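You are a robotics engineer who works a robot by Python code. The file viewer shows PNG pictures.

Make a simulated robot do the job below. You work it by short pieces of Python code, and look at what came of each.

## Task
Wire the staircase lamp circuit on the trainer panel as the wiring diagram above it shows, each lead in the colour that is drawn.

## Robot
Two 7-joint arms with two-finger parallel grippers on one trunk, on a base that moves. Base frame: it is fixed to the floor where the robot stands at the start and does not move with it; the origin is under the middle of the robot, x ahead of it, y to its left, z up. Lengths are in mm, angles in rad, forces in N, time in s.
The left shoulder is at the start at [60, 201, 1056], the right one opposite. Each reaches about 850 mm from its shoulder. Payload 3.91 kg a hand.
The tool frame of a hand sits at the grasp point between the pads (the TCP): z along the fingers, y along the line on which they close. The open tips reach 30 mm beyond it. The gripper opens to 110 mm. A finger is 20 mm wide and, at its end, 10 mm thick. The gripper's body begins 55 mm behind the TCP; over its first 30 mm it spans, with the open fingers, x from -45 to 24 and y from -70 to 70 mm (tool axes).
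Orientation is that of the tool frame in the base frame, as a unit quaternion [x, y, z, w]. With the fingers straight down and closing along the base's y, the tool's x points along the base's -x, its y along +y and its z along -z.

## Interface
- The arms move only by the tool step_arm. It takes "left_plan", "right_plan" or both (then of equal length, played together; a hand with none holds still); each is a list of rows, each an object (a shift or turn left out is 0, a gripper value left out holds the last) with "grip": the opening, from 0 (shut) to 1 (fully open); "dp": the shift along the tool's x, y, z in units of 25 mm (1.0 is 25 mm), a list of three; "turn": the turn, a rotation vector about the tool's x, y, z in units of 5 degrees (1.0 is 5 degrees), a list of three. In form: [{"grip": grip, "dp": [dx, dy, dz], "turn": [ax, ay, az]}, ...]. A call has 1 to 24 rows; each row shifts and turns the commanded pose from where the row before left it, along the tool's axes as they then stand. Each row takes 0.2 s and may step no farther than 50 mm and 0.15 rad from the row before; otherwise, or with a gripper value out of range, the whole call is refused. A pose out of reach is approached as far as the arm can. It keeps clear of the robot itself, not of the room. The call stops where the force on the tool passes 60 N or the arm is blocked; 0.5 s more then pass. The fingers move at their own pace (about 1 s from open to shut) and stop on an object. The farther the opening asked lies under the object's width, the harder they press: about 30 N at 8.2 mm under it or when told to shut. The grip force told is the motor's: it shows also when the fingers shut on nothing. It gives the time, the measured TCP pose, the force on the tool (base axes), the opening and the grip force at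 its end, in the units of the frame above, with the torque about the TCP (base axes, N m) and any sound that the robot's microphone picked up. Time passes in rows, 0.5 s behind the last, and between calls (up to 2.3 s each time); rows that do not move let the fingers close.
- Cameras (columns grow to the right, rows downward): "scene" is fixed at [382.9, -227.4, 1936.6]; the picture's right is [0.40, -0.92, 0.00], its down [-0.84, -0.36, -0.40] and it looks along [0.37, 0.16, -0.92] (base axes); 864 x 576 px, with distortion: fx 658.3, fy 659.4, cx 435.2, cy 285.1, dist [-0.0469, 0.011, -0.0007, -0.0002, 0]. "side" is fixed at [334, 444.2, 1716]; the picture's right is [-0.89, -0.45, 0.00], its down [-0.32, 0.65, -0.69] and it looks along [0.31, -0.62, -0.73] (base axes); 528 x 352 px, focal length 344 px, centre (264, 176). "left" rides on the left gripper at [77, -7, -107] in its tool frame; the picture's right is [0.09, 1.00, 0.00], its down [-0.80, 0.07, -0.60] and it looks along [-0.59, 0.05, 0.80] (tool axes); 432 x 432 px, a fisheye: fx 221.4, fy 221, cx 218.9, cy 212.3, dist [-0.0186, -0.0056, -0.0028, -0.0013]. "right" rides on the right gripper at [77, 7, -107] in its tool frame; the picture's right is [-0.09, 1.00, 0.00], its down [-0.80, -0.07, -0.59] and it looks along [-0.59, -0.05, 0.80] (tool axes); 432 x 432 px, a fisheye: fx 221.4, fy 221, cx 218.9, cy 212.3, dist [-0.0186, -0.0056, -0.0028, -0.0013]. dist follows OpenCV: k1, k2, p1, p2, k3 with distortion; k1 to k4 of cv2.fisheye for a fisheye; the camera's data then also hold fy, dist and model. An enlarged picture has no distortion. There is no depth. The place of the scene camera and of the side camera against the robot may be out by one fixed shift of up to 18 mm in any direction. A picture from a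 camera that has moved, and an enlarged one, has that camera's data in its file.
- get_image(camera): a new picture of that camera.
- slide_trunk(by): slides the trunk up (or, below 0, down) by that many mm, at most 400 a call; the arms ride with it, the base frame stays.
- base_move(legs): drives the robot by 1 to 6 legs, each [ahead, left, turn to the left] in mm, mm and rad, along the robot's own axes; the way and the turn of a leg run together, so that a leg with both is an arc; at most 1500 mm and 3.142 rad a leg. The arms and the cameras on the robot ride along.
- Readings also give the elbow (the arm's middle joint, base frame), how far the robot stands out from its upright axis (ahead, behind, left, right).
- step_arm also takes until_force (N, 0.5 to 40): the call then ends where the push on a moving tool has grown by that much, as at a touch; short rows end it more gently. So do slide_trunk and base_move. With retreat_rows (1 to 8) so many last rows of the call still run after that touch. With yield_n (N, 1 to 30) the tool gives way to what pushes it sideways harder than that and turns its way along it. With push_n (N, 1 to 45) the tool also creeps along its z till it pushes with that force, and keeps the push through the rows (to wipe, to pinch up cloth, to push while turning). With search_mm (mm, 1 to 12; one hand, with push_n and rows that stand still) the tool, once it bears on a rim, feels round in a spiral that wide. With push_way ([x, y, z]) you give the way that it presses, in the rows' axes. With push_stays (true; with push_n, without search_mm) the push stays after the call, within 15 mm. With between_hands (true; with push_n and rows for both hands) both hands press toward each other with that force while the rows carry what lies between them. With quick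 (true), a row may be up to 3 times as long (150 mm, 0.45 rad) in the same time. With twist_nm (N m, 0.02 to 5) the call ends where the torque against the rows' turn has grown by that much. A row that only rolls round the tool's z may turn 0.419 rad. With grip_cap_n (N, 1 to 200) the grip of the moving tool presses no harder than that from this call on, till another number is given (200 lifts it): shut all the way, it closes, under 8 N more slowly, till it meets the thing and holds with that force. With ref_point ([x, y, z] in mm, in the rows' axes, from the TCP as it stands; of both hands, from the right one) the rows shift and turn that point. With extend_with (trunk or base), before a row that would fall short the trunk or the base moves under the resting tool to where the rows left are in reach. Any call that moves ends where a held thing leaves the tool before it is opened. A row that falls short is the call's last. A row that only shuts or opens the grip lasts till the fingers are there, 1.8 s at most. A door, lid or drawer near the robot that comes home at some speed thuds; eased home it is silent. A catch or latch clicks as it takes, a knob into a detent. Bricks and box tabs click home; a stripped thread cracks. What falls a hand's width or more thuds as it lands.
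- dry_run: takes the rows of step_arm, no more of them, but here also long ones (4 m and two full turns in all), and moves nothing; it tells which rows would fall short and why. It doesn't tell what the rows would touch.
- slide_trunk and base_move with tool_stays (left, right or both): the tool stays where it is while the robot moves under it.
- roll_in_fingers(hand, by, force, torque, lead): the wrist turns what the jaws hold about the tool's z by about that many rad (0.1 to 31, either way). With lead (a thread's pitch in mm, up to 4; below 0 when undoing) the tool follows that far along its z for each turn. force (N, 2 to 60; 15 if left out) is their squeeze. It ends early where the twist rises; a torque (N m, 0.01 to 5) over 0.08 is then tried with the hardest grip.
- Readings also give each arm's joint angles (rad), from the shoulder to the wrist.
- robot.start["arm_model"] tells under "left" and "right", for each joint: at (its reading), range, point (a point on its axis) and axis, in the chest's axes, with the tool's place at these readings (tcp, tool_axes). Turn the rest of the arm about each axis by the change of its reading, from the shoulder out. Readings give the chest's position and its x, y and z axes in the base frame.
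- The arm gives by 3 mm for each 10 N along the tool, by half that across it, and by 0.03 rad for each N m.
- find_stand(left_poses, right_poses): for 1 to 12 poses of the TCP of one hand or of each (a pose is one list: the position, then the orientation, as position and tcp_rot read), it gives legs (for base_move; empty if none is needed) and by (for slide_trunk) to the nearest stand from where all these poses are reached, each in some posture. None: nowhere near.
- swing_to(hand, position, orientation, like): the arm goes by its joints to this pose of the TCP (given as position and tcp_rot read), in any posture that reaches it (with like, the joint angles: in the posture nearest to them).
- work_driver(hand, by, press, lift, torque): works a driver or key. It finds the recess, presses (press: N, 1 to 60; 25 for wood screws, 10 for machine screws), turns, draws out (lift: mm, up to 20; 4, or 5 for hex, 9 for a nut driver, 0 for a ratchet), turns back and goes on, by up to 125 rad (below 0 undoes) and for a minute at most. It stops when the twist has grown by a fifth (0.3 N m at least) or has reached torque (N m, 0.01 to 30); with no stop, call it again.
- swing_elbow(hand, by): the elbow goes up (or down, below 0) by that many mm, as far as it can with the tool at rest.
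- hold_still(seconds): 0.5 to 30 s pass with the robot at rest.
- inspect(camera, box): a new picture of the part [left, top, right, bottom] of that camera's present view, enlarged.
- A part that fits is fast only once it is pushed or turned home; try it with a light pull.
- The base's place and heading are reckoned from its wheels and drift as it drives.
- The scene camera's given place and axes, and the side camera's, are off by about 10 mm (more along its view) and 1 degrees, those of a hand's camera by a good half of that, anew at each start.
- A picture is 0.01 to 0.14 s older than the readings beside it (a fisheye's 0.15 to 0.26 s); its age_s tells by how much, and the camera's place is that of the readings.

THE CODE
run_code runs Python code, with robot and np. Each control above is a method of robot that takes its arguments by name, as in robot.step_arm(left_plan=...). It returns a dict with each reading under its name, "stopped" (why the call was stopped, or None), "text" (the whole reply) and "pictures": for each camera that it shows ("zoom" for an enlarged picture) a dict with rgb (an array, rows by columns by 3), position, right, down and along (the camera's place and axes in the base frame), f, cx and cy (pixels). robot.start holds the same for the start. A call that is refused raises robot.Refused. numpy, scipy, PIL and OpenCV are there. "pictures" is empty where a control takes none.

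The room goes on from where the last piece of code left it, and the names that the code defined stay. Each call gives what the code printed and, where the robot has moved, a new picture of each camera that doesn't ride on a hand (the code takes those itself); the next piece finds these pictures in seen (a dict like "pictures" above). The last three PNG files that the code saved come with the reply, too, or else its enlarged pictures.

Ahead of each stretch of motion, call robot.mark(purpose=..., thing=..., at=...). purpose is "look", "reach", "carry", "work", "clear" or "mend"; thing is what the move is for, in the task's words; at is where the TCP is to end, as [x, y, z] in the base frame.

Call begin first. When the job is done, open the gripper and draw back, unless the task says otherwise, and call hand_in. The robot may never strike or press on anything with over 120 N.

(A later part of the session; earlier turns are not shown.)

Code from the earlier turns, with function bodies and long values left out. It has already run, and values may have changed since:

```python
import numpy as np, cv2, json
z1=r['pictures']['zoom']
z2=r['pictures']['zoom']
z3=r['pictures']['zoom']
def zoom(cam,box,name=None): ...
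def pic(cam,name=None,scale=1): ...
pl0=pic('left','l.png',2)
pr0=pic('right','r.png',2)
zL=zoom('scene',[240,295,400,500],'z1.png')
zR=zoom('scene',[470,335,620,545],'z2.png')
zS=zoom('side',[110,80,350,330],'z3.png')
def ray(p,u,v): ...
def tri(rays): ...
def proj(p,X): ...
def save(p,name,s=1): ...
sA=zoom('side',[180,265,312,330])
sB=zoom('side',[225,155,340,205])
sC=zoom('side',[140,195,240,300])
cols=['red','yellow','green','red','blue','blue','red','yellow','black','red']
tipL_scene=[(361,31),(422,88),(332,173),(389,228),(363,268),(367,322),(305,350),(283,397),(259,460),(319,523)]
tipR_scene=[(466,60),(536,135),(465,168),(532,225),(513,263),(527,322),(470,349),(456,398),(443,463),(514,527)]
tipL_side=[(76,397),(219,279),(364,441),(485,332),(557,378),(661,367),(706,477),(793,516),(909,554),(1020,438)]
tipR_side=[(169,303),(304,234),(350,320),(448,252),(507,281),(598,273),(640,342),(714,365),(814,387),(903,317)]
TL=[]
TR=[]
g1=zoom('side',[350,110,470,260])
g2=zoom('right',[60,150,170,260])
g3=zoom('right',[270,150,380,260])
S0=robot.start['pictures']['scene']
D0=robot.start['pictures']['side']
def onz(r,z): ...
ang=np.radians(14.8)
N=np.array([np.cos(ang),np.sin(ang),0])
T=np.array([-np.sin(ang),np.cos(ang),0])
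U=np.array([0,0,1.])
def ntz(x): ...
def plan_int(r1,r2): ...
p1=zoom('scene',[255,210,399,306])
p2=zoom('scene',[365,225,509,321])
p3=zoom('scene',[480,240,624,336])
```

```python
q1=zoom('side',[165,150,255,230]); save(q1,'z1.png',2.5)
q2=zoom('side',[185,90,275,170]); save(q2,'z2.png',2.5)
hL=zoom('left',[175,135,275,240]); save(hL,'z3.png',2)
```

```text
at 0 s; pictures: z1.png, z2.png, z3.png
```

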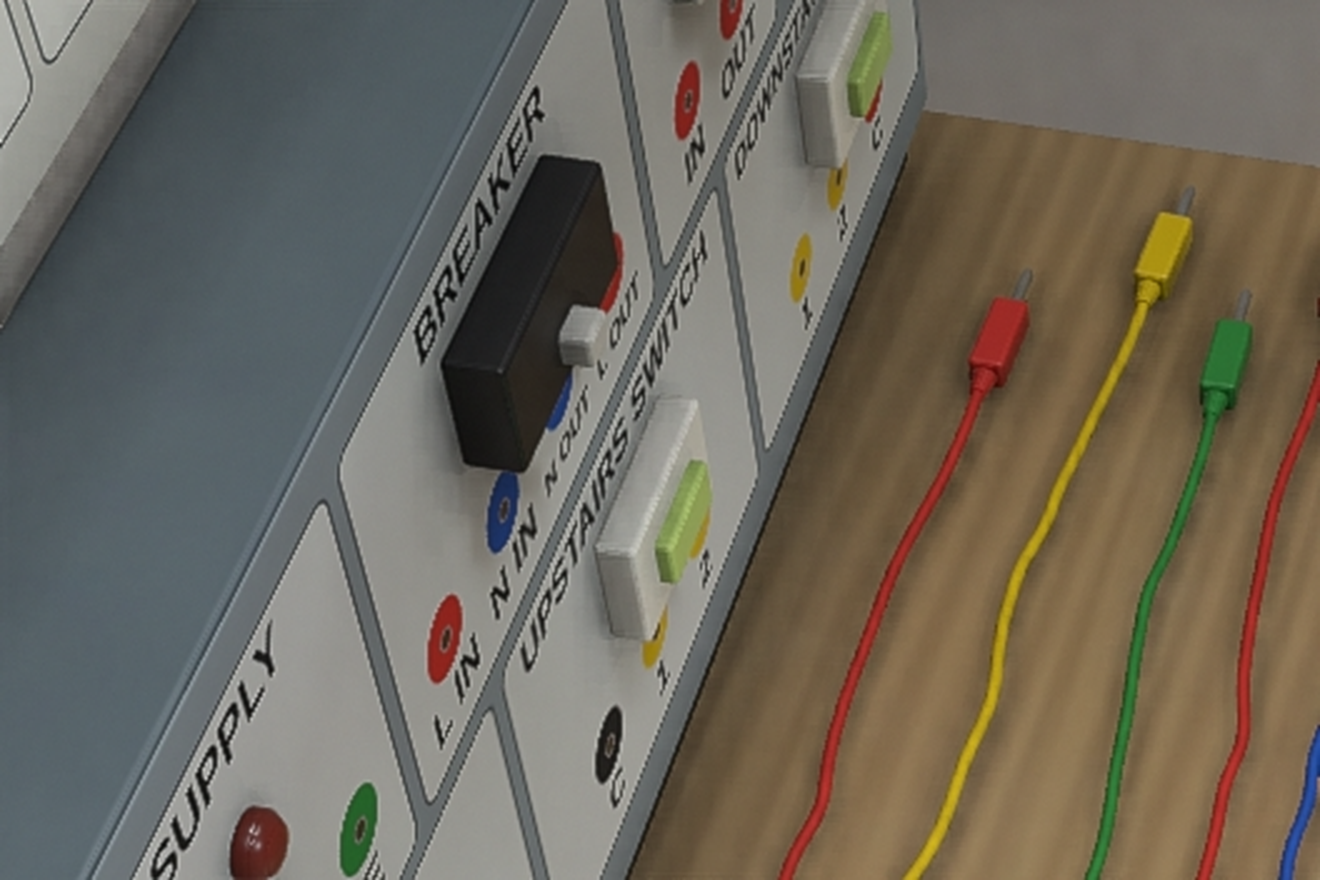

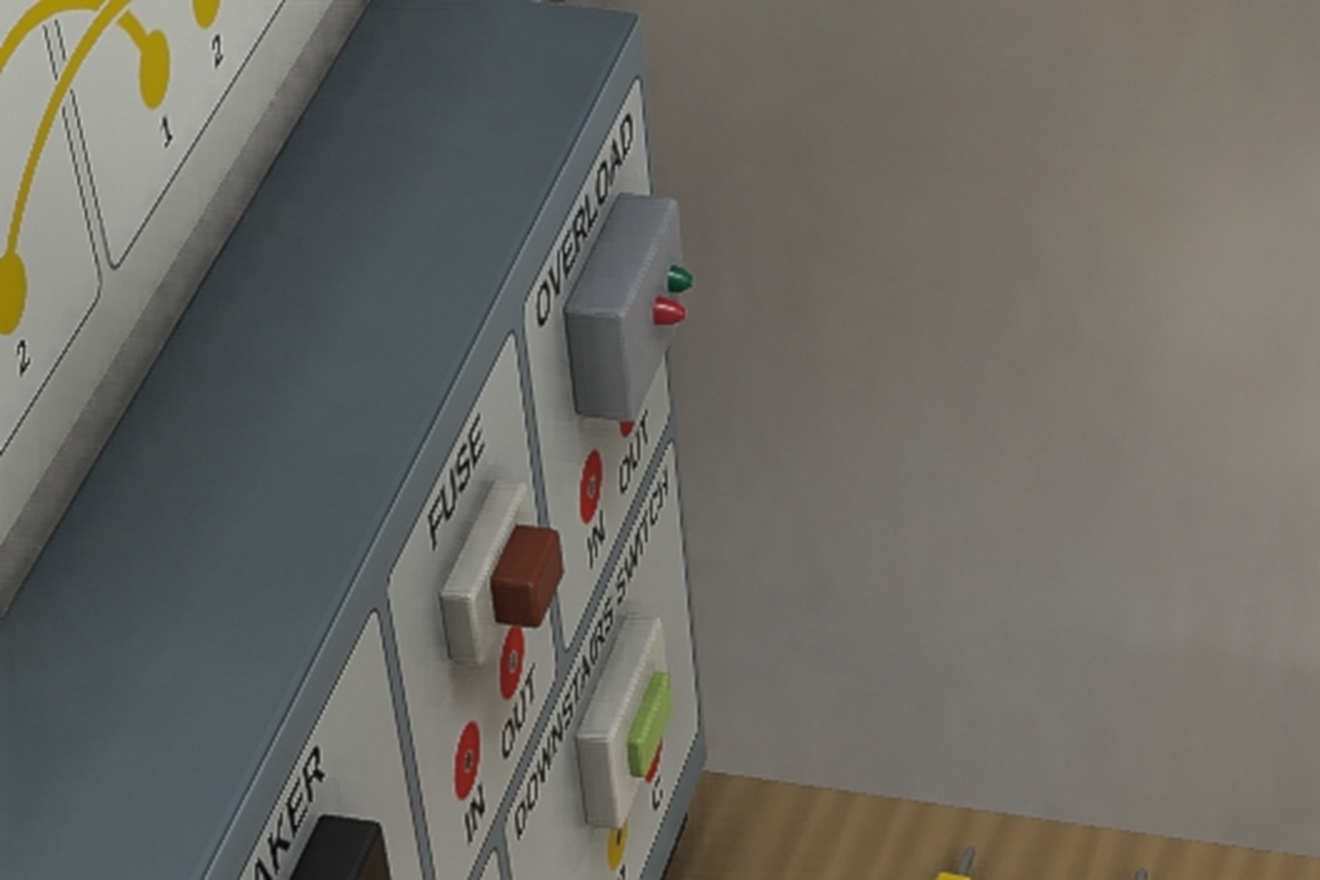

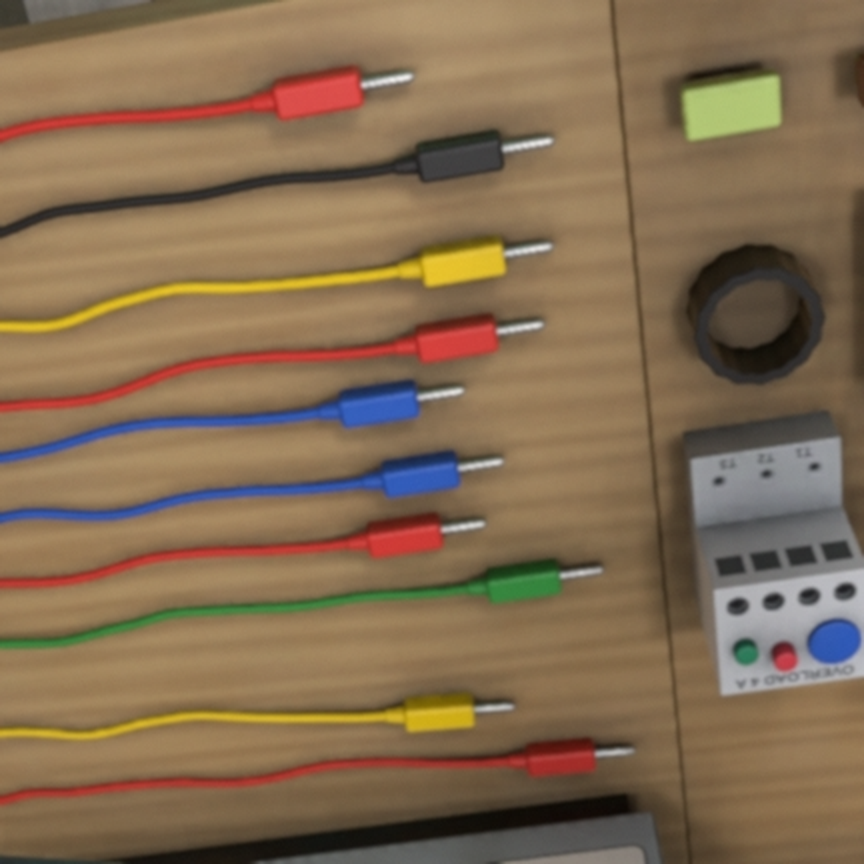

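```python
hR=zoom('right',[140,160,250,250]); save(hR,'z1.png',2)
hL2=zoom('left',[65,155,135,225]); save(hL2,'z2.png',2)
hR2=zoom('right',[285,115,357,187]); save(hR2,'z3.png',2)
```

```text
at 0 s; pictures: z1.png, z2.png, z3.png
```

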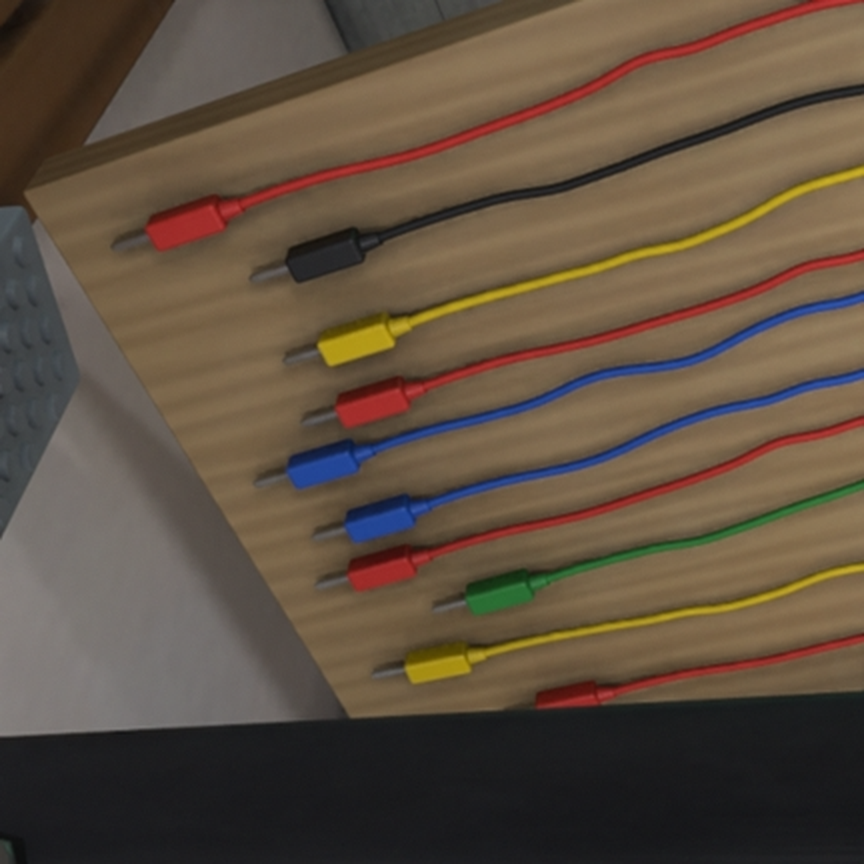

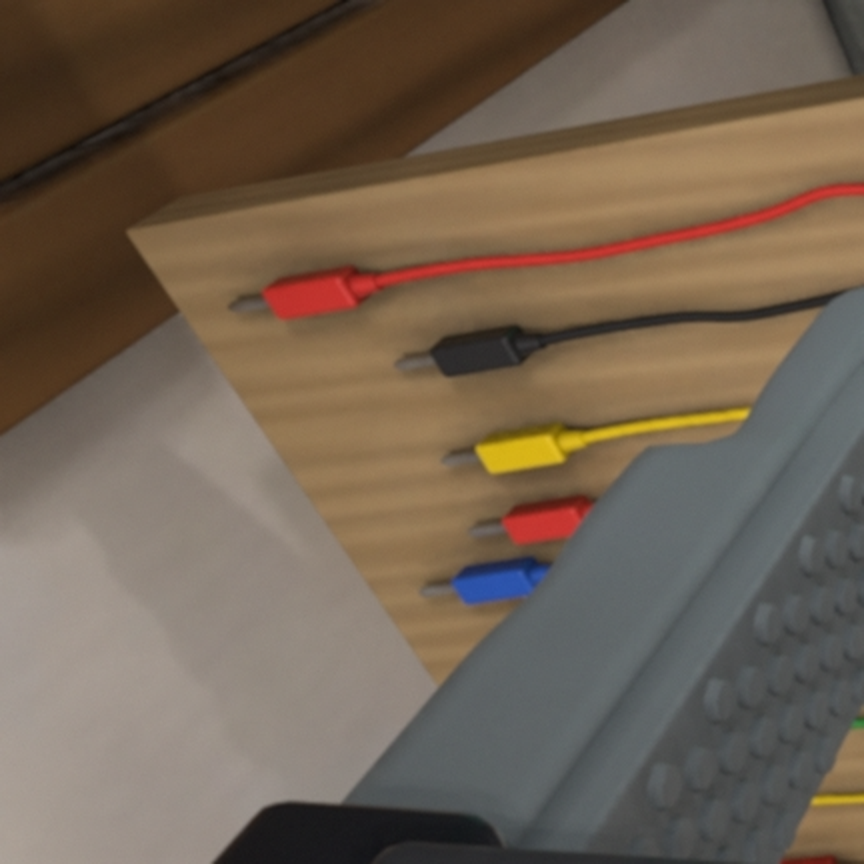

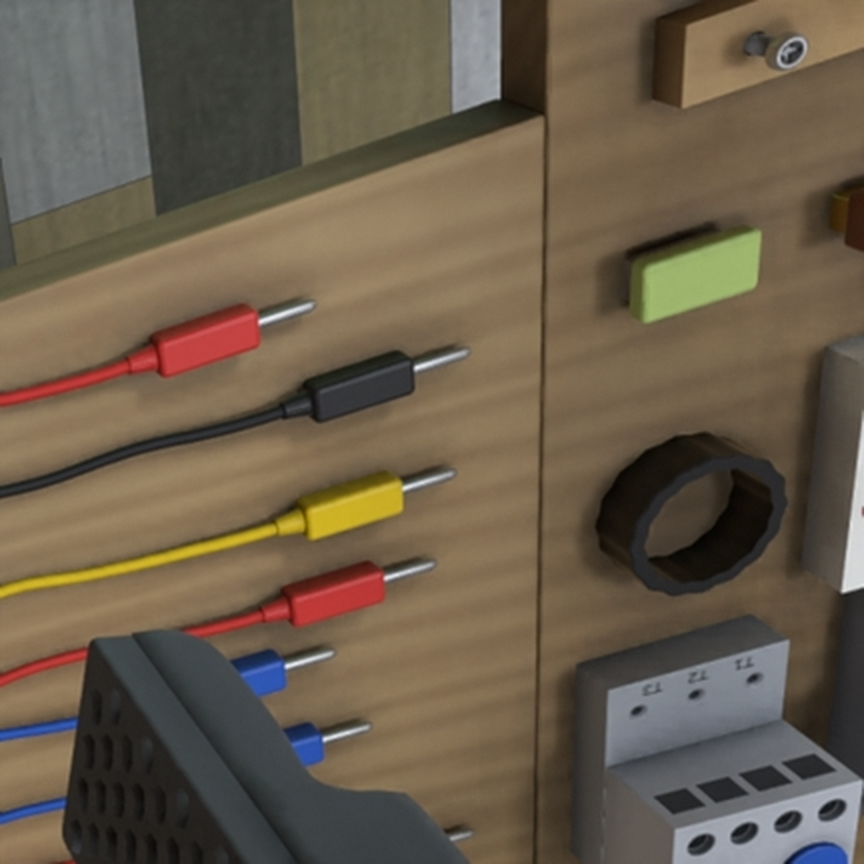

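```python
from scipy.spatial.transform import Rotation as Rot
from scipy.optimize import least_squares
r=robot.inspect(camera='right',box=[60,150,170,260]); print(r.keys()); print({a:b for a,b in r['pictures']['zoom'].items() if a!='rgb'})
ST=dict(robot.start)
def tool(h,st=None):
    st=st or ST
    return np.array(st[h+'_position'],float),Rot.from_quat(st[h+'_tcp_rot']).as_matrix()
for p in (zL,zR,p1,p2,p3,z1,z2,z3,S0): p['cam']='scene'
for p in (sA,sB,sC,q1,q2,zS,D0,g1): p['cam']='side'
for p in (hL,hL2,pl0): p['cam']='left'; p['tool']=tool('left')
for p in (hR,hR2,g2,g3,pr0): p['cam']='right'; p['tool']=tool('right')
OBS=[]
def ob(p,name,u,v,s=1,w=1): OBS.append((p,name,((u+.5)/s-.5,(v+.5)/s-.5),w))
for i in range(10):
    ob(zL,f'L{i}',*tipL_scene[i]);ob(zR,f'R{i}',*tipR_scene[i]);ob(sA,f'L{i}',*tipL_side[i],2);ob(sB,f'R{i}',*tipR_side[i],2,.5)
for i,q in zip(range(9,-1,-1),[(413,76),(553,141),(552,246),(543,324),(463,391),(503,462),(485,524),(603,570),(514,706),(634,750)]): ob(hL,f'L{i}',*q,2)
for i,q in zip(range(9,0,-1),[(112,245),(250,278),(284,359),(303,420),(255,483),(314,534),(316,585),(433,607),(373,673)]): ob(hR,f'R{i}',*q,2)
for i,q in zip(range(9,4,-1),[(230,306),(396,365),(443,460),(471,531),(422,592)]): ob(hL2,f'R{i}',*q,2,.5)
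for i,q in zip((9,8,7,6,5,4,2),[(315,304),(469,351),(455,472),(436,565),(334,653),(370,726),(472,832)]): ob(hR2,f'L{i}',*q,2)
for n,q in dict(SL=(294,344),SN=(519,375),SE=(746,407),BLI=(1058,450),LE=(547,657),LL=(953,715)).items(): ob(p1,n,*q,1.5,2)
for n,q in dict(BLI=(68,314),BLO=(760,409),FI=(1137,462),UC=(476,652),U2=(891,711),U1=(683,681)).items(): ob(p2,n,*q,1.5,2)
for n,q in dict(FI=(103,327),FO=(336,360),D1=(386,650),D2=(595,679),DC=(807,709)).items(): ob(p3,n,*q,1.5,2)
for n,q in dict(SL=(393,392),SN=(437,295),SE=(479,204),BLI=(531,87),LE=(484,518),UC=(631,152),LN=(520,430)).items(): ob(sC,n,*q,2,2)
for n,q in dict(SE=(359,830),BLI=(445,639),BNI=(503,511),FI=(687,100),UC=(609,745),D1=(801,268)).items(): ob(q1,n,*q,2.5,2)
for n,q in dict(FI=(467,761),FO=(512,662),OI=(591,487)).items(): ob(q2,n,*q,2.5,2)
MOD={'S':['SL','SN','SE'],'B':['BLI','BNI','BNO','BLO'],'F':['FI','FO'],'O':['OI','OO'],'La':['LE','LN','LL'],'U':['UC','U1','U2'],'D':['D1','D2','DC']}
P={'ang':np.array([14.8]),'pn':np.array([736.]),'ztop':np.array([1017.]),'zbot':np.array([887.]),'zpin':np.array([818.]),'pitch':np.array([40.])}
for m,t in zip(MOD,(-20,-155,-335,-445,-42,-223,-392)): P['t'+m]=np.array([float(t)])
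for i in range(10): P[f'L{i}']=ntz(TL[i])[:2];P[f'R{i}']=ntz(TR[i])[:2]
for c in ('scene','side','left','right'): P['c'+c]=np.zeros(6)
def axes(P):
    a=np.radians(P['ang'][0]); return np.array([np.cos(a),np.sin(a),0]),np.array([-np.sin(a),np.cos(a),0])
SOCK={s:(m,k) for m,l in MOD.items() for k,s in enumerate(l)}
def point(P,name):
    n,t=axes(P)
    if name in SOCK:
        m,k=SOCK[name]; return n*P['pn'][0]+t*(P['t'+m][0]-k*P['pitch'][0])+U*(P['ztop'][0] if m in 'SBFO' else P['zbot'][0])
    v=P[name]
    if len(v)==2: return n*v[0]+t*v[1]+U*P['zpin'][0]
    return v
def cor(p,P_=None):
    c=(P_ or P)['c'+p['cam']]; q=dict(p)
    Rt=p['tool'][1] if 'tool' in p else np.eye(3)
    dR=Rot.from_rotvec(Rt@np.radians(c[3:])).as_matrix()
    q['position']=np.array(p['position'])+Rt@c[:3]
    for k in ('right','down','along'): q[k]=dR@np.array(p[k])
    return q
def fit(P,OBS,extra=None):
    keys=list(P); x0=np.concatenate([P[k] for k in keys])
    def un(x):
        Q={};i=0
        for k in keys: Q[k]=x[i:i+len(P[k])]; i+=len(P[k])
        return Q
    def f(x):
        Q=un(x); cc={}; res=[]
        for p,name,uv,w in OBS:
            if id(p) not in cc: cc[id(p)]=cor(p,Q)
            res+=list((proj(cc[id(p)],point(Q,name))-uv)*w)
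        for c,s,a in (('scene',8,.6),('side',8,.6),('left',3,.35),('right',3,.35)): res+=list(Q['c'+c][:3]/s)+list(Q['c'+c][3:]/a)
        res.append((Q['pitch'][0]-40)/.1)
        if extra: res+=list(extra(Q))
        return np.array(res)
    s=least_squares(f,x0,loss='soft_l1',f_scale=2); Q=un(s.x)
    cov=np.linalg.pinv(s.jac.T@s.jac); return Q,un(np.sqrt(np.diag(cov))),s.fun
P,SD,res=fit(P,OBS)
np.set_printoptions(precision=2)
for k in P: print(k,P[k],SD[k])
print(np.sqrt(np.mean(res**2)),np.abs(res).max())
```

```text
dict_keys(['stopped', 'text', '2.79 times; it has an f, cx and cy of its own', 'pictures'])
{'position': array([ 246.9, -182.2, 1364.9]), 'right': array([0.1, 1. , 0. ]), 'down': array([ 0.8, -0.1,  0.6]), 'along': array([ 0.6, -0.1, -0.8]), 'f': 617.2, 'cx': 570.5, 'cy': 243.5, 'age_s': 0.193}
ang [14.59] [0.25]
pn [742.47] [3.1]
ztop [1001.02] [2.9]
zbot [871.66] [3.09]
zpin [801.54] [3.13]
pitch [40.03] [0.1]
tS [-20.33] [3.09]
tB [-155.38] [3.09]
tF [-340.31] [3.16]
tO [-456.23] [3.34]
tLa [-43.2] [3.16]
tU [-223.26] [3.18]
tD [-404.87] [3.31]
L0 [719.79   4.39] [3.15 3.27]
R0 [ 695.44 -481.27] [3.13 3.47]
L1 [686.7  -44.17] [3.1  3.24]
R1 [ 652.09 -529.41] [3.1  3.54]
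L2 [622.58  -0.19] [3.03 3.25]
R2 [ 623.81 -486.27] [3.07 3.45]
L3 [593.03 -44.12] [2.98 3.2 ]
R3 [ 594.01 -530.67] [3.04 3.51]
L4 [565.8  -33.64] [2.96 3.19]
R4 [ 568.25 -519.98] [3.01 3.47]
L5 [533.  -44.2] [2.92 3.16]
R5 [ 533.85 -531.07] [2.98 3.48]
L6 [510.91 -11.1 ] [2.89 3.17]
R6 [ 512.   -497.58] [2.95 3.4 ]
L7 [481.06  -4.66] [2.86 3.16]
R7 [ 482.05 -491.46] [2.92 3.37]
L8 [442.92  -0.11] [2.83 3.14]
R8 [ 443.64 -486.97] [2.9  3.34]
L9 [412.97 -44.07] [2.81 3.08]
R9 [ 413.76 -531.12] [2.89 3.4 ]
cscene [ 12.16   3.68 -16.13  -0.17   0.33  -0.11] [3.41 3.55 3.12 0.14 0.1  0.24]
cside [  9.02  -1.03 -25.8   -0.09  -0.4   -0.3 ] [3.64 3.03 3.32 0.11 0.09 0.24]
cleft [ 3.97 -0.1  -4.3   0.24  0.03  0.28] [2.84 2.44 2.8  0.17 0.24 0.24]
cright [-0.85 -0.26 -0.02  0.55 -0.31 -0.42] [2.53 2.51 2.5  0.19 0.21 0.24]
0.4986050823895289 3.2250464255412163
at 0 s; pictures: 026_zoom.png
```

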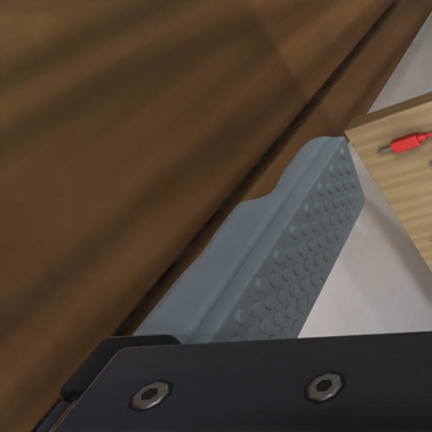

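```python
def sc(u,v,s): return ((u+.5)/s-.5,(v+.5)/s-.5)
def in_tool(p,r):
    o,d=r; t,R=p['tool']; return R.T@(o-t),R.T@d
for p,y,pts in ((g2,-55,[(692,277),(731,402),(596,675)]),(g3,55,[(151,216),(134,354),(274,612)])):
    for q in pts:
        for pp in (p,cor(p)):
            o,d=in_tool(p,ray(pp,*sc(*q,2))); print(q,o+d*(y-o[1])/d[1],end='   ')
        print()
N,T=axes(P)
def rel(x): return ntz(x)-np.array([P['pn'][0],0,0])
def onplane(p,uv,nv,d0):
    o,d=ray(cor(p),*uv); return o+d*(d0-o@nv)/(d@nv)
def tri2(*a): 
    x,e=tri([ray(cor(p),*sc(u,v,s)) for p,u,v,s in a]); return rel(x),np.array(e)
print('breaker TL front',tri2((p2,172,238,1.5),(q1,503,372,2.5)),'BL front',tri2((p2,185,335,1.5),(q1,525,472,2.5)),'TR',tri2((p2,602,293,1.5),(q1,600,163,2.5)))
print('lever',tri2((p2,349,383,1.5),(q1,592,366,2.5)))
print('Usw TL',tri2((p2,526,578,1.5),(q1,632,555,2.5)),'BL',tri2((p2,530,654,1.5),(q1,648,641,2.5)),'rocker BL',tri2((p2,588,665,1.5),(q1,675,583,2.5)))
print('fuse BL',tri2((p3,161,346,1.5),(q2,538,627,2.5)),'base BL',tri2((p3,95,280,1.5),(q2,477,662,2.5)))
print('OL TL',tri2((p3,803,344,1.5),(q2,619,317,2.5)),'BL',tri2((p3,766,430,1.5),(q2,633,419,2.5)),'red btn',tri2((p3,954,462,1.5),(q2,685,314,2.5)))
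print('bulb tip',tri2((p1,687,735,1.5),(sC,579,375,2)),'bulb ctr',tri2((p1,702,640,1.5),(sC,530,366,2)), 'bulbL',rel(onplane(p1,sc(607,630,1.5),N,P['pn'][0]-20)),rel(onplane(p1,sc(797,650,1.5),N,P['pn'][0]-20)))
print('pilot',tri2((p1,467,280,1.5),(sC,432,214,2)))
print('panel corners',tri2((z2,37,98,1),(sC,285,293,2)),tri2((z2,203,426,1),(sC,458,704,2)),rel(onplane(p3,sc(1030,836,1.5),N,P['pn'][0])),rel(onplane(p3,sc(962,836,1.5),U,795.5)))
print('table corner',tri2((hR,26,190,2),(sB,981,296,2),(hL2,128,233,2)))
for s in SOCK: print(s,rel(point(P,s)),end='; ')
b1=zoom('scene',[250,445,298,477]); save(b1,'z1.png',1)
b2=zoom('side',[283,295,313,325]); save(b2,'z2.png',2)
b3=zoom('left',[212,140,248,164]); save(b3,'z3.png',2)
print(b1['f'],b2['f'],b3['f'])
```

```text
(692, 277) [ 10.97 -55.    37.83]   (692, 277) [ 10.09 -55.    34.28]   
(731, 402) [ -7.56 -55.    36.89]   (731, 402) [ -8.31 -55.    33.57]   
(596, 675) [ -7.56 -55.   -15.31]   (596, 675) [ -8.69 -55.   -17.12]   
(151, 216) [14.83 55.   27.54]   (151, 216) [12.03 55.   30.84]   
(134, 354) [-3.53 55.   26.96]   (134, 354) [-6.5  55.   29.71]   
(274, 612) [ -3.76  55.   -20.72]   (274, 612) [ -5.62  55.   -19.83]   
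breaker TL front (array([ -15.3 , -181.15, 1068.67]), array([0.45, 0.45])) BL front (array([ -15.83, -181.06, 1034.57]), array([0.1, 0.1])) TR (array([ -14.25, -250.56, 1067.26]), array([0.73, 0.73]))
lever (array([ -23.15, -210.1 , 1041.03]), array([0.2, 0.2]))
Usw TL (array([ -11.05, -235.81,  939.12]), array([0.04, 0.04])) BL (array([ -10.96, -236.01,  903.21]), array([0.27, 0.27])) rocker BL (array([ -16.03, -247.75,  914.53]), array([0.26, 0.26]))
fuse BL (array([ -21.49, -348.94, 1044.39]), array([0.03, 0.03])) base BL (array([  -8.87, -337.07, 1040.23]), array([0.57, 0.57]))
OL TL (array([ -16.87, -448.31, 1069.04]), array([0.19, 0.19])) BL (array([ -17.27, -448.79, 1034.15]), array([0.25, 0.25])) red btn (array([ -25.9 , -476.41, 1051.03]), array([0.23, 0.23]))
bulb tip (array([-31.22, -84.67, 920.27]), array([0.52, 0.52])) bulb ctr (array([-12.39, -83.74, 921.81]), array([0.15, 0.15])) bulbL [-20.   -70.35 939.42] [ -20.   -105.96  942.6 ]
pilot (array([  -7.14,  -61.7 , 1050.61]), array([0.45, 0.45]))
panel corners (array([   1.16,    7.83, 1103.7 ]), array([0.42, 0.42])) (array([  0.81,   8.36, 818.59]), array([0.1, 0.1])) [   0.   -538.48  821.  ] [   7.61 -530.08  795.5 ]
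table corner (array([-358.21, -552.69,  797.24]), array([0.44, 0.24, 0.45]))
SL [   0.    -20.33 1001.02]; SN [   0.    -60.36 1001.02]; SE [   0.   -100.4  1001.02]; BLI [   0.   -155.38 1001.02]; BNI [   0.   -195.41 1001.02]; BNO [   0.   -235.44 1001.02]; BLO [  -0.   -275.48 1001.02]; FI [  -0.   -340.31 1001.02]; FO [  -0.   -380.34 1001.02]; OI [   0.   -456.23 1001.02]; OO [  -0.   -496.26 1001.02]; LE [  0.   -43.2  871.66]; LN [ -0.   -83.23 871.66]; LL [   0.   -123.27  871.66]; UC [  -0.   -223.26  871.66]; U1 [   0.   -263.3   871.66]; U2 [   0.   -303.33  871.66]; D1 [   0.   -404.87  871.66]; D2 [   0.   -444.91  871.66]; DC [   0.   -484.94  871.66]; 10106.8 4037.0 1611.6
at 0 s; pictures: z1.png, z2.png, z3.png
```

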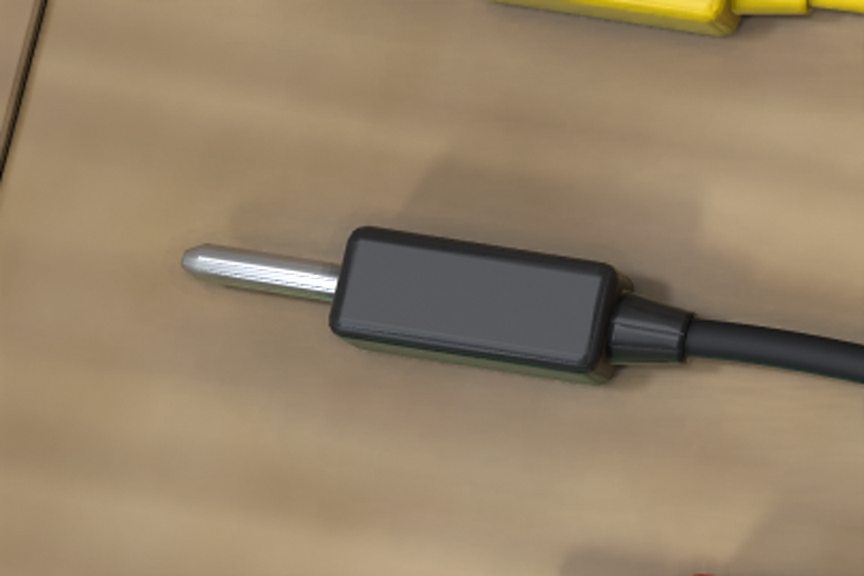

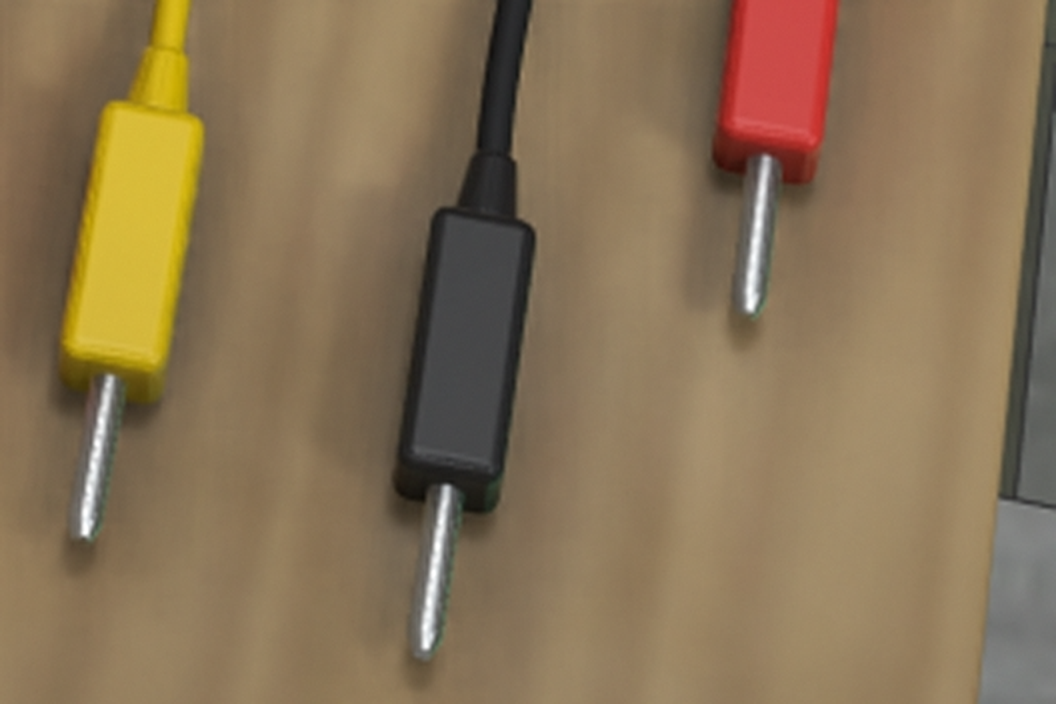

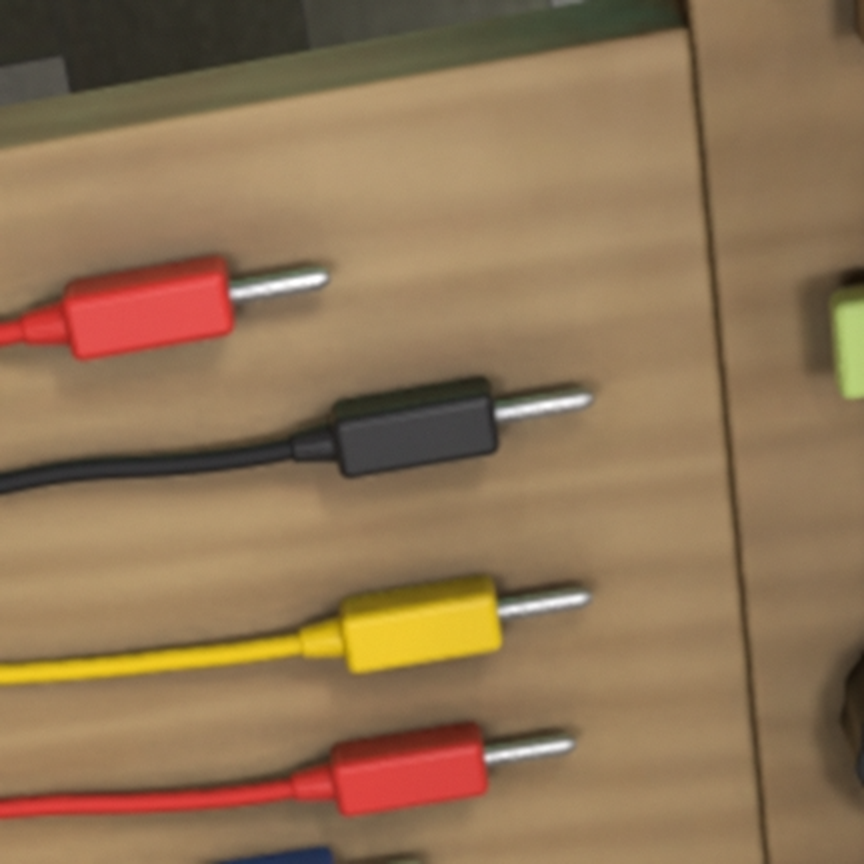

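```python
AM=robot.start['arm_model']
def rv(a,th):
    a=a/np.linalg.norm(a); K=np.array([[0,-a[2],a[1]],[a[2],0,-a[0]],[-a[1],a[0],0]]); return np.eye(3)+np.sin(th)*K+(1-np.cos(th))*K@K
AMn={h:{k:np.array(v,float) for k,v in AM[h].items()} for h in AM}
def fk(h,q,chest):
    m=AMn[h]; cp,cR=chest; R=cR.copy(); t=cp.copy(); pts=[];ax=[]
    for i in range(7):
        pts.append(R@m['point'][i]+t); ax.append(R@m['axis'][i])
        Ri=rv(m['axis'][i],q[i]-m['at'][i]); t=t+R@(m['point'][i]-Ri@m['point'][i]); R=R@Ri
    return R@m['tcp']+t,R@m['tool_axes'].T,np.array(pts),np.array(ax)
def chest_of(st): return np.array(st['chest position'],float),np.array(st['chest axes'],float).T
def ik(h,p,R,q0,chest,it=60,center=0.0):
    q=np.array(q0,float); lo,hi=AMn[h]['range'].T
    for k in range(it):
        x,Rx,pts,ax=fk(h,q,chest)
        e=np.r_[(p-x)/300,Rot.from_matrix(R@Rx.T).as_rotvec()]
        J=np.r_[np.cross(ax,x-pts).T/300,ax.T]
        Jp=J.T@np.linalg.inv(J@J.T+1e-4*np.eye(6)); dq=Jp@e
        if center:
            u=(q-(lo+hi)/2)/((hi-lo)/2); dq+=(np.eye(7)-Jp@J)@(-center*u**5)
        dq*=min(1,.3/max(1e-9,np.abs(dq).max())); q=np.clip(q+dq,lo+.02,hi-.02)
        if np.abs(dq).max()<1e-4: break
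    x,Rx,pts,ax=fk(h,q,chest)
    return q,np.linalg.norm(p-x)+300*np.linalg.norm(Rot.from_matrix(R@Rx.T).as_rotvec()),pts
for h in ('left','right'):
    x,R,pts,ax=fk(h,ST[h+'_joint angles'],chest_of(ST)); print(x,ST[h+'_position'],R.round(3).tolist()); print(fk(h,np.zeros(7),chest_of(ST))[:3])
f1=zoom('right',[100,5,390,180]); save(f1,'z1.png',2.3)
f2=zoom('side',[300,170,528,352]); save(f2,'z2.png',2)
f3=zoom('scene',[180,440,620,576]); save(f3,'z3.png',1.3)
print(robot.step_arm.__doc__)
```

```text
[ 304.8    43.62 1266.72] [305.9, 41.2, 1266.5] [[-1.0, -0.001, -0.002], [-0.001, 1.0, -0.0], [0.002, -0.0, -1.0]]
(array([  59.96,  495.34, 1858.58]), array([[ 1.  ,  0.  , -0.  ],
       [-0.  ,  0.94,  0.34],
       [ 0.  , -0.34,  0.94]]), array([[  59.95,  146.95,  904.08],
       [  59.94,  202.21, 1055.3 ],
       [  59.96,  236.92, 1150.59],
       [  59.91,  318.08, 1372.87],
       [  59.95,  352.35, 1466.76],
       [  59.94,  425.07, 1666.  ],
       [  59.94,  449.1 , 1731.74]]))
[ 323.92 -190.07 1258.49] [325.2, -191.2, 1258.6] [[-1.0, 0.001, -0.002], [0.001, 1.0, -0.0], [0.002, -0.0, -1.0]]
(array([  59.97, -493.84, 1858.52]), array([[ 1.  , -0.  ,  0.  ],
       [ 0.  ,  0.94, -0.34],
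       [-0.  ,  0.34,  0.94]]), array([[  59.95, -145.45,  904.1 ],
       [  59.99, -200.59, 1055.28],
       [  59.93, -235.39, 1150.63],
       [  59.94, -316.53, 1372.88],
       [  59.96, -350.79, 1466.6 ],
       [  60.01, -423.5 , 1665.97],
       [  59.96, -447.5 , 1731.72]]))
None
at 0 s; pictures: z1.png, z2.png, z3.png
```

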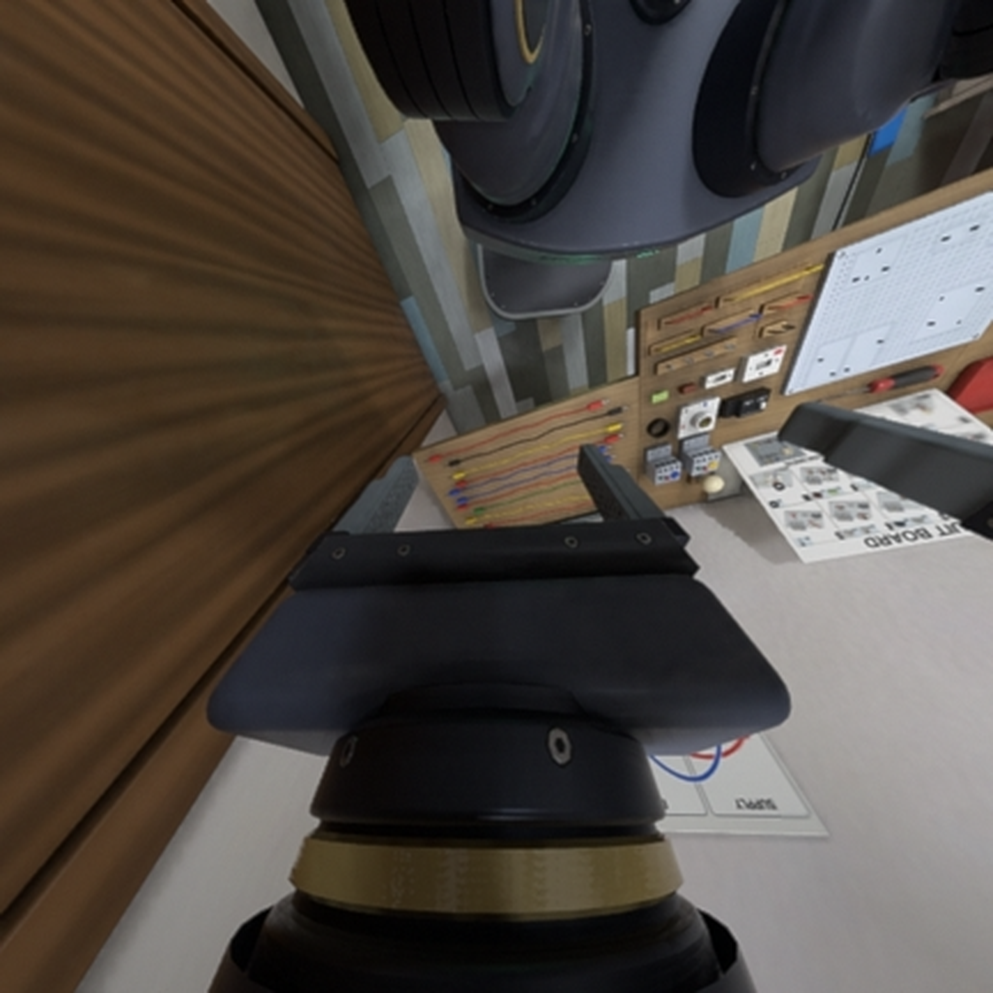

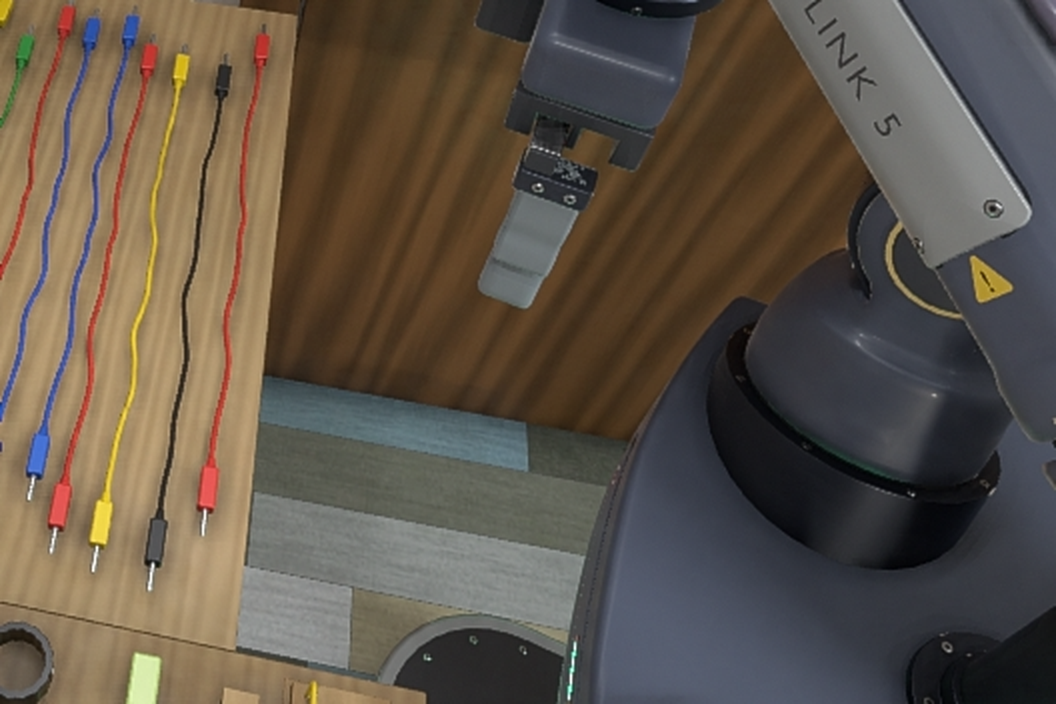

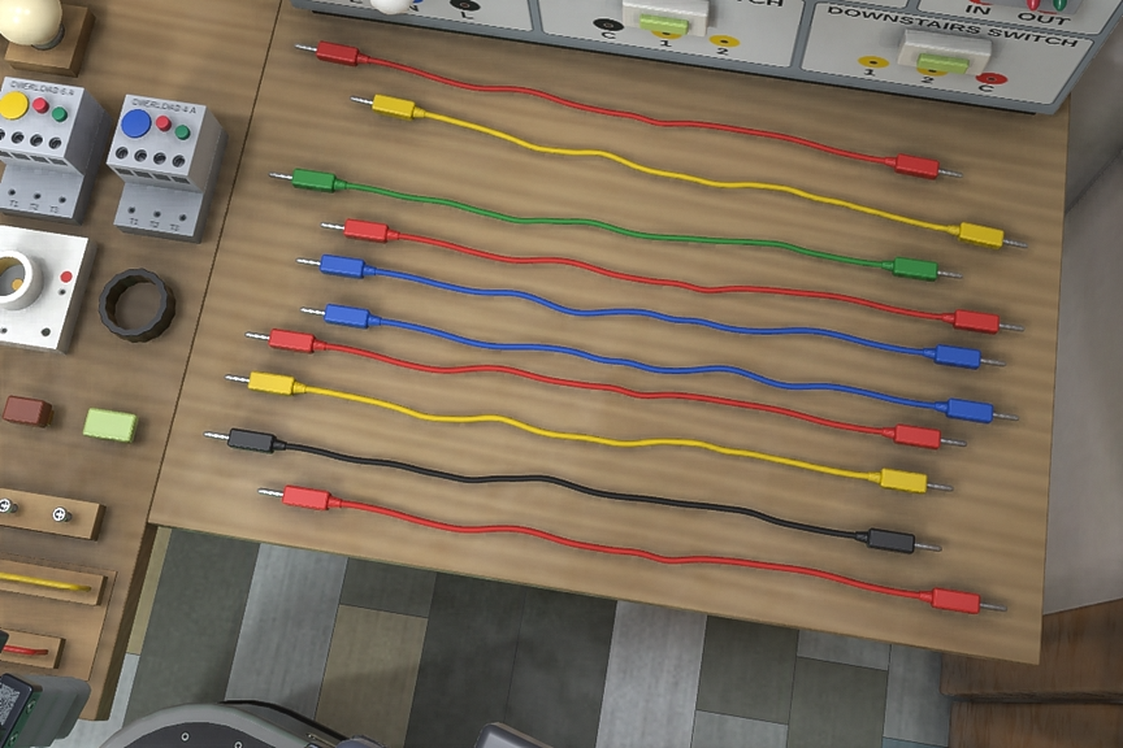

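```python
print('door bottom',ntz(onplane(f2,sc(265,376,2),U,0)),ntz(onplane(f2,sc(625,440,2),U,0)))
print('door scene',ntz(onplane(f3,sc(950,745,1.3),U,0)),ntz(onplane(f3,sc(941,670,1.3),U,0)))
for z in (150,250,350): print('base front',z,onplane(pr0,sc(510,138,2),U,z),onplane(pr0,sc(420,105,2),U,z),onplane(pr0,sc(598,115,2),U,z), onplane(pl0,sc(430,152,2),U,z),onplane(f3,sc(205,704,1.3),U,z))
for z in (700,800,900): print('chest front',z,onplane(pr0,sc(620,97,2),U,z),onplane(pl0,sc(430,108,2),U,z),onplane(f2,sc(590,540,2),U,z))
ZT=P['zpin'][0]-6; PN=P['pn'][0]
def W(n,t,h): return N*(PN+n)+T*t+U*(ZT+h)     # bench coordinates -> base
def B(x): x=np.array(x); return np.array([x@N-PN,x@T,x[2]-ZT])
def toolR(pdir,a,roll=0):
    p=np.array(pdir,float); p/=np.linalg.norm(p); up=U-p*(U@p); up/=np.linalg.norm(up); up=rv(p,roll)@up
    z=np.cos(a)*p-np.sin(a)*up; x=np.sin(a)*p+np.cos(a)*up
    return np.array([x,np.cross(z,x),z]).T
A=np.radians(40)
def pose_for_tip(tip,pdir,a=A,roll=0):
    R=toolR(pdir,a,roll); p=np.array(pdir)/np.linalg.norm(pdir); up=R[:,0]*np.cos(a)-R[:,2]*np.sin(a)
    C=tip-p*30.5+up*2.7
    return C-R[:,2]*30,R
def stand(n,t,z,dyaw=0):
    R=rv(U,np.radians(P['ang'][0]+dyaw)); return N*n+T*t+U*z,R
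rng=np.random.default_rng(0)
def best(h,p,R,ch,n=8,seeds=()):
    lo,hi=AMn[h]['range'].T; out=[]
    for k in range(n):
        s=1 if h=='left' else -1
        q0=np.array([rng.uniform(-1,1),rng.uniform(0,1),rng.uniform(-1,1),1.4,rng.uniform(-2,2),rng.uniform(-1,1.5),rng.uniform(-2.5,2.5)])
        q,e,pts=ik(h,p,R,q0,ch,it=80,center=.2)
        if e<2: out.append((np.minimum(q-lo,hi-q).min(),q,B(pts[3])))
    return sorted(out,key=lambda x:-x[0])
for z in (1055,905):
  ch=stand(50,-240,z); print('trunk',z)
  for h,items in (('left',[('L2',T),('L9',T),('SL',N),('LE',N),('U2',N),('DC',N)]),('right',[('R2',-T),('R9',-T),('OO',N),('DC',N),('SE',N)])):
    for nm,d in items:
        tip=point(P,nm)+(N*18 if nm in SOCK else 0); o=best(h,*pose_for_tip(tip,d),ch)
        print(h,nm); 
        seenq=[]
        for m,q,el in o:
            if all(np.abs(q-s).max()>.8 for s in seenq): seenq.append(q); print('   ',round(m,2),q,el.round())
```

```text
Traceback (most recent call last):
  File "code13", line 2, in <module>
    print('door bottom',ntz(onplane(f2,sc(265,376,2),U,0)),ntz(onplane(f2,sc(625,440,2),U,0)))
                            ~~~~~~~^^^^^^^^^^^^^^^^^^^^^^
  File "code11", line 13, in onplane
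    o,d=ray(cor(p),*uv); return o+d*(d0-o@nv)/(d@nv)
            ~~~^^^
  File "code10", line 43, in cor
    c=(P_ or P)['c'+p['cam']]; q=dict(p)
                    ~^^^^^^^
KeyError: 'cam'
at 0 s; pictures: none, as the robot has not moved
```

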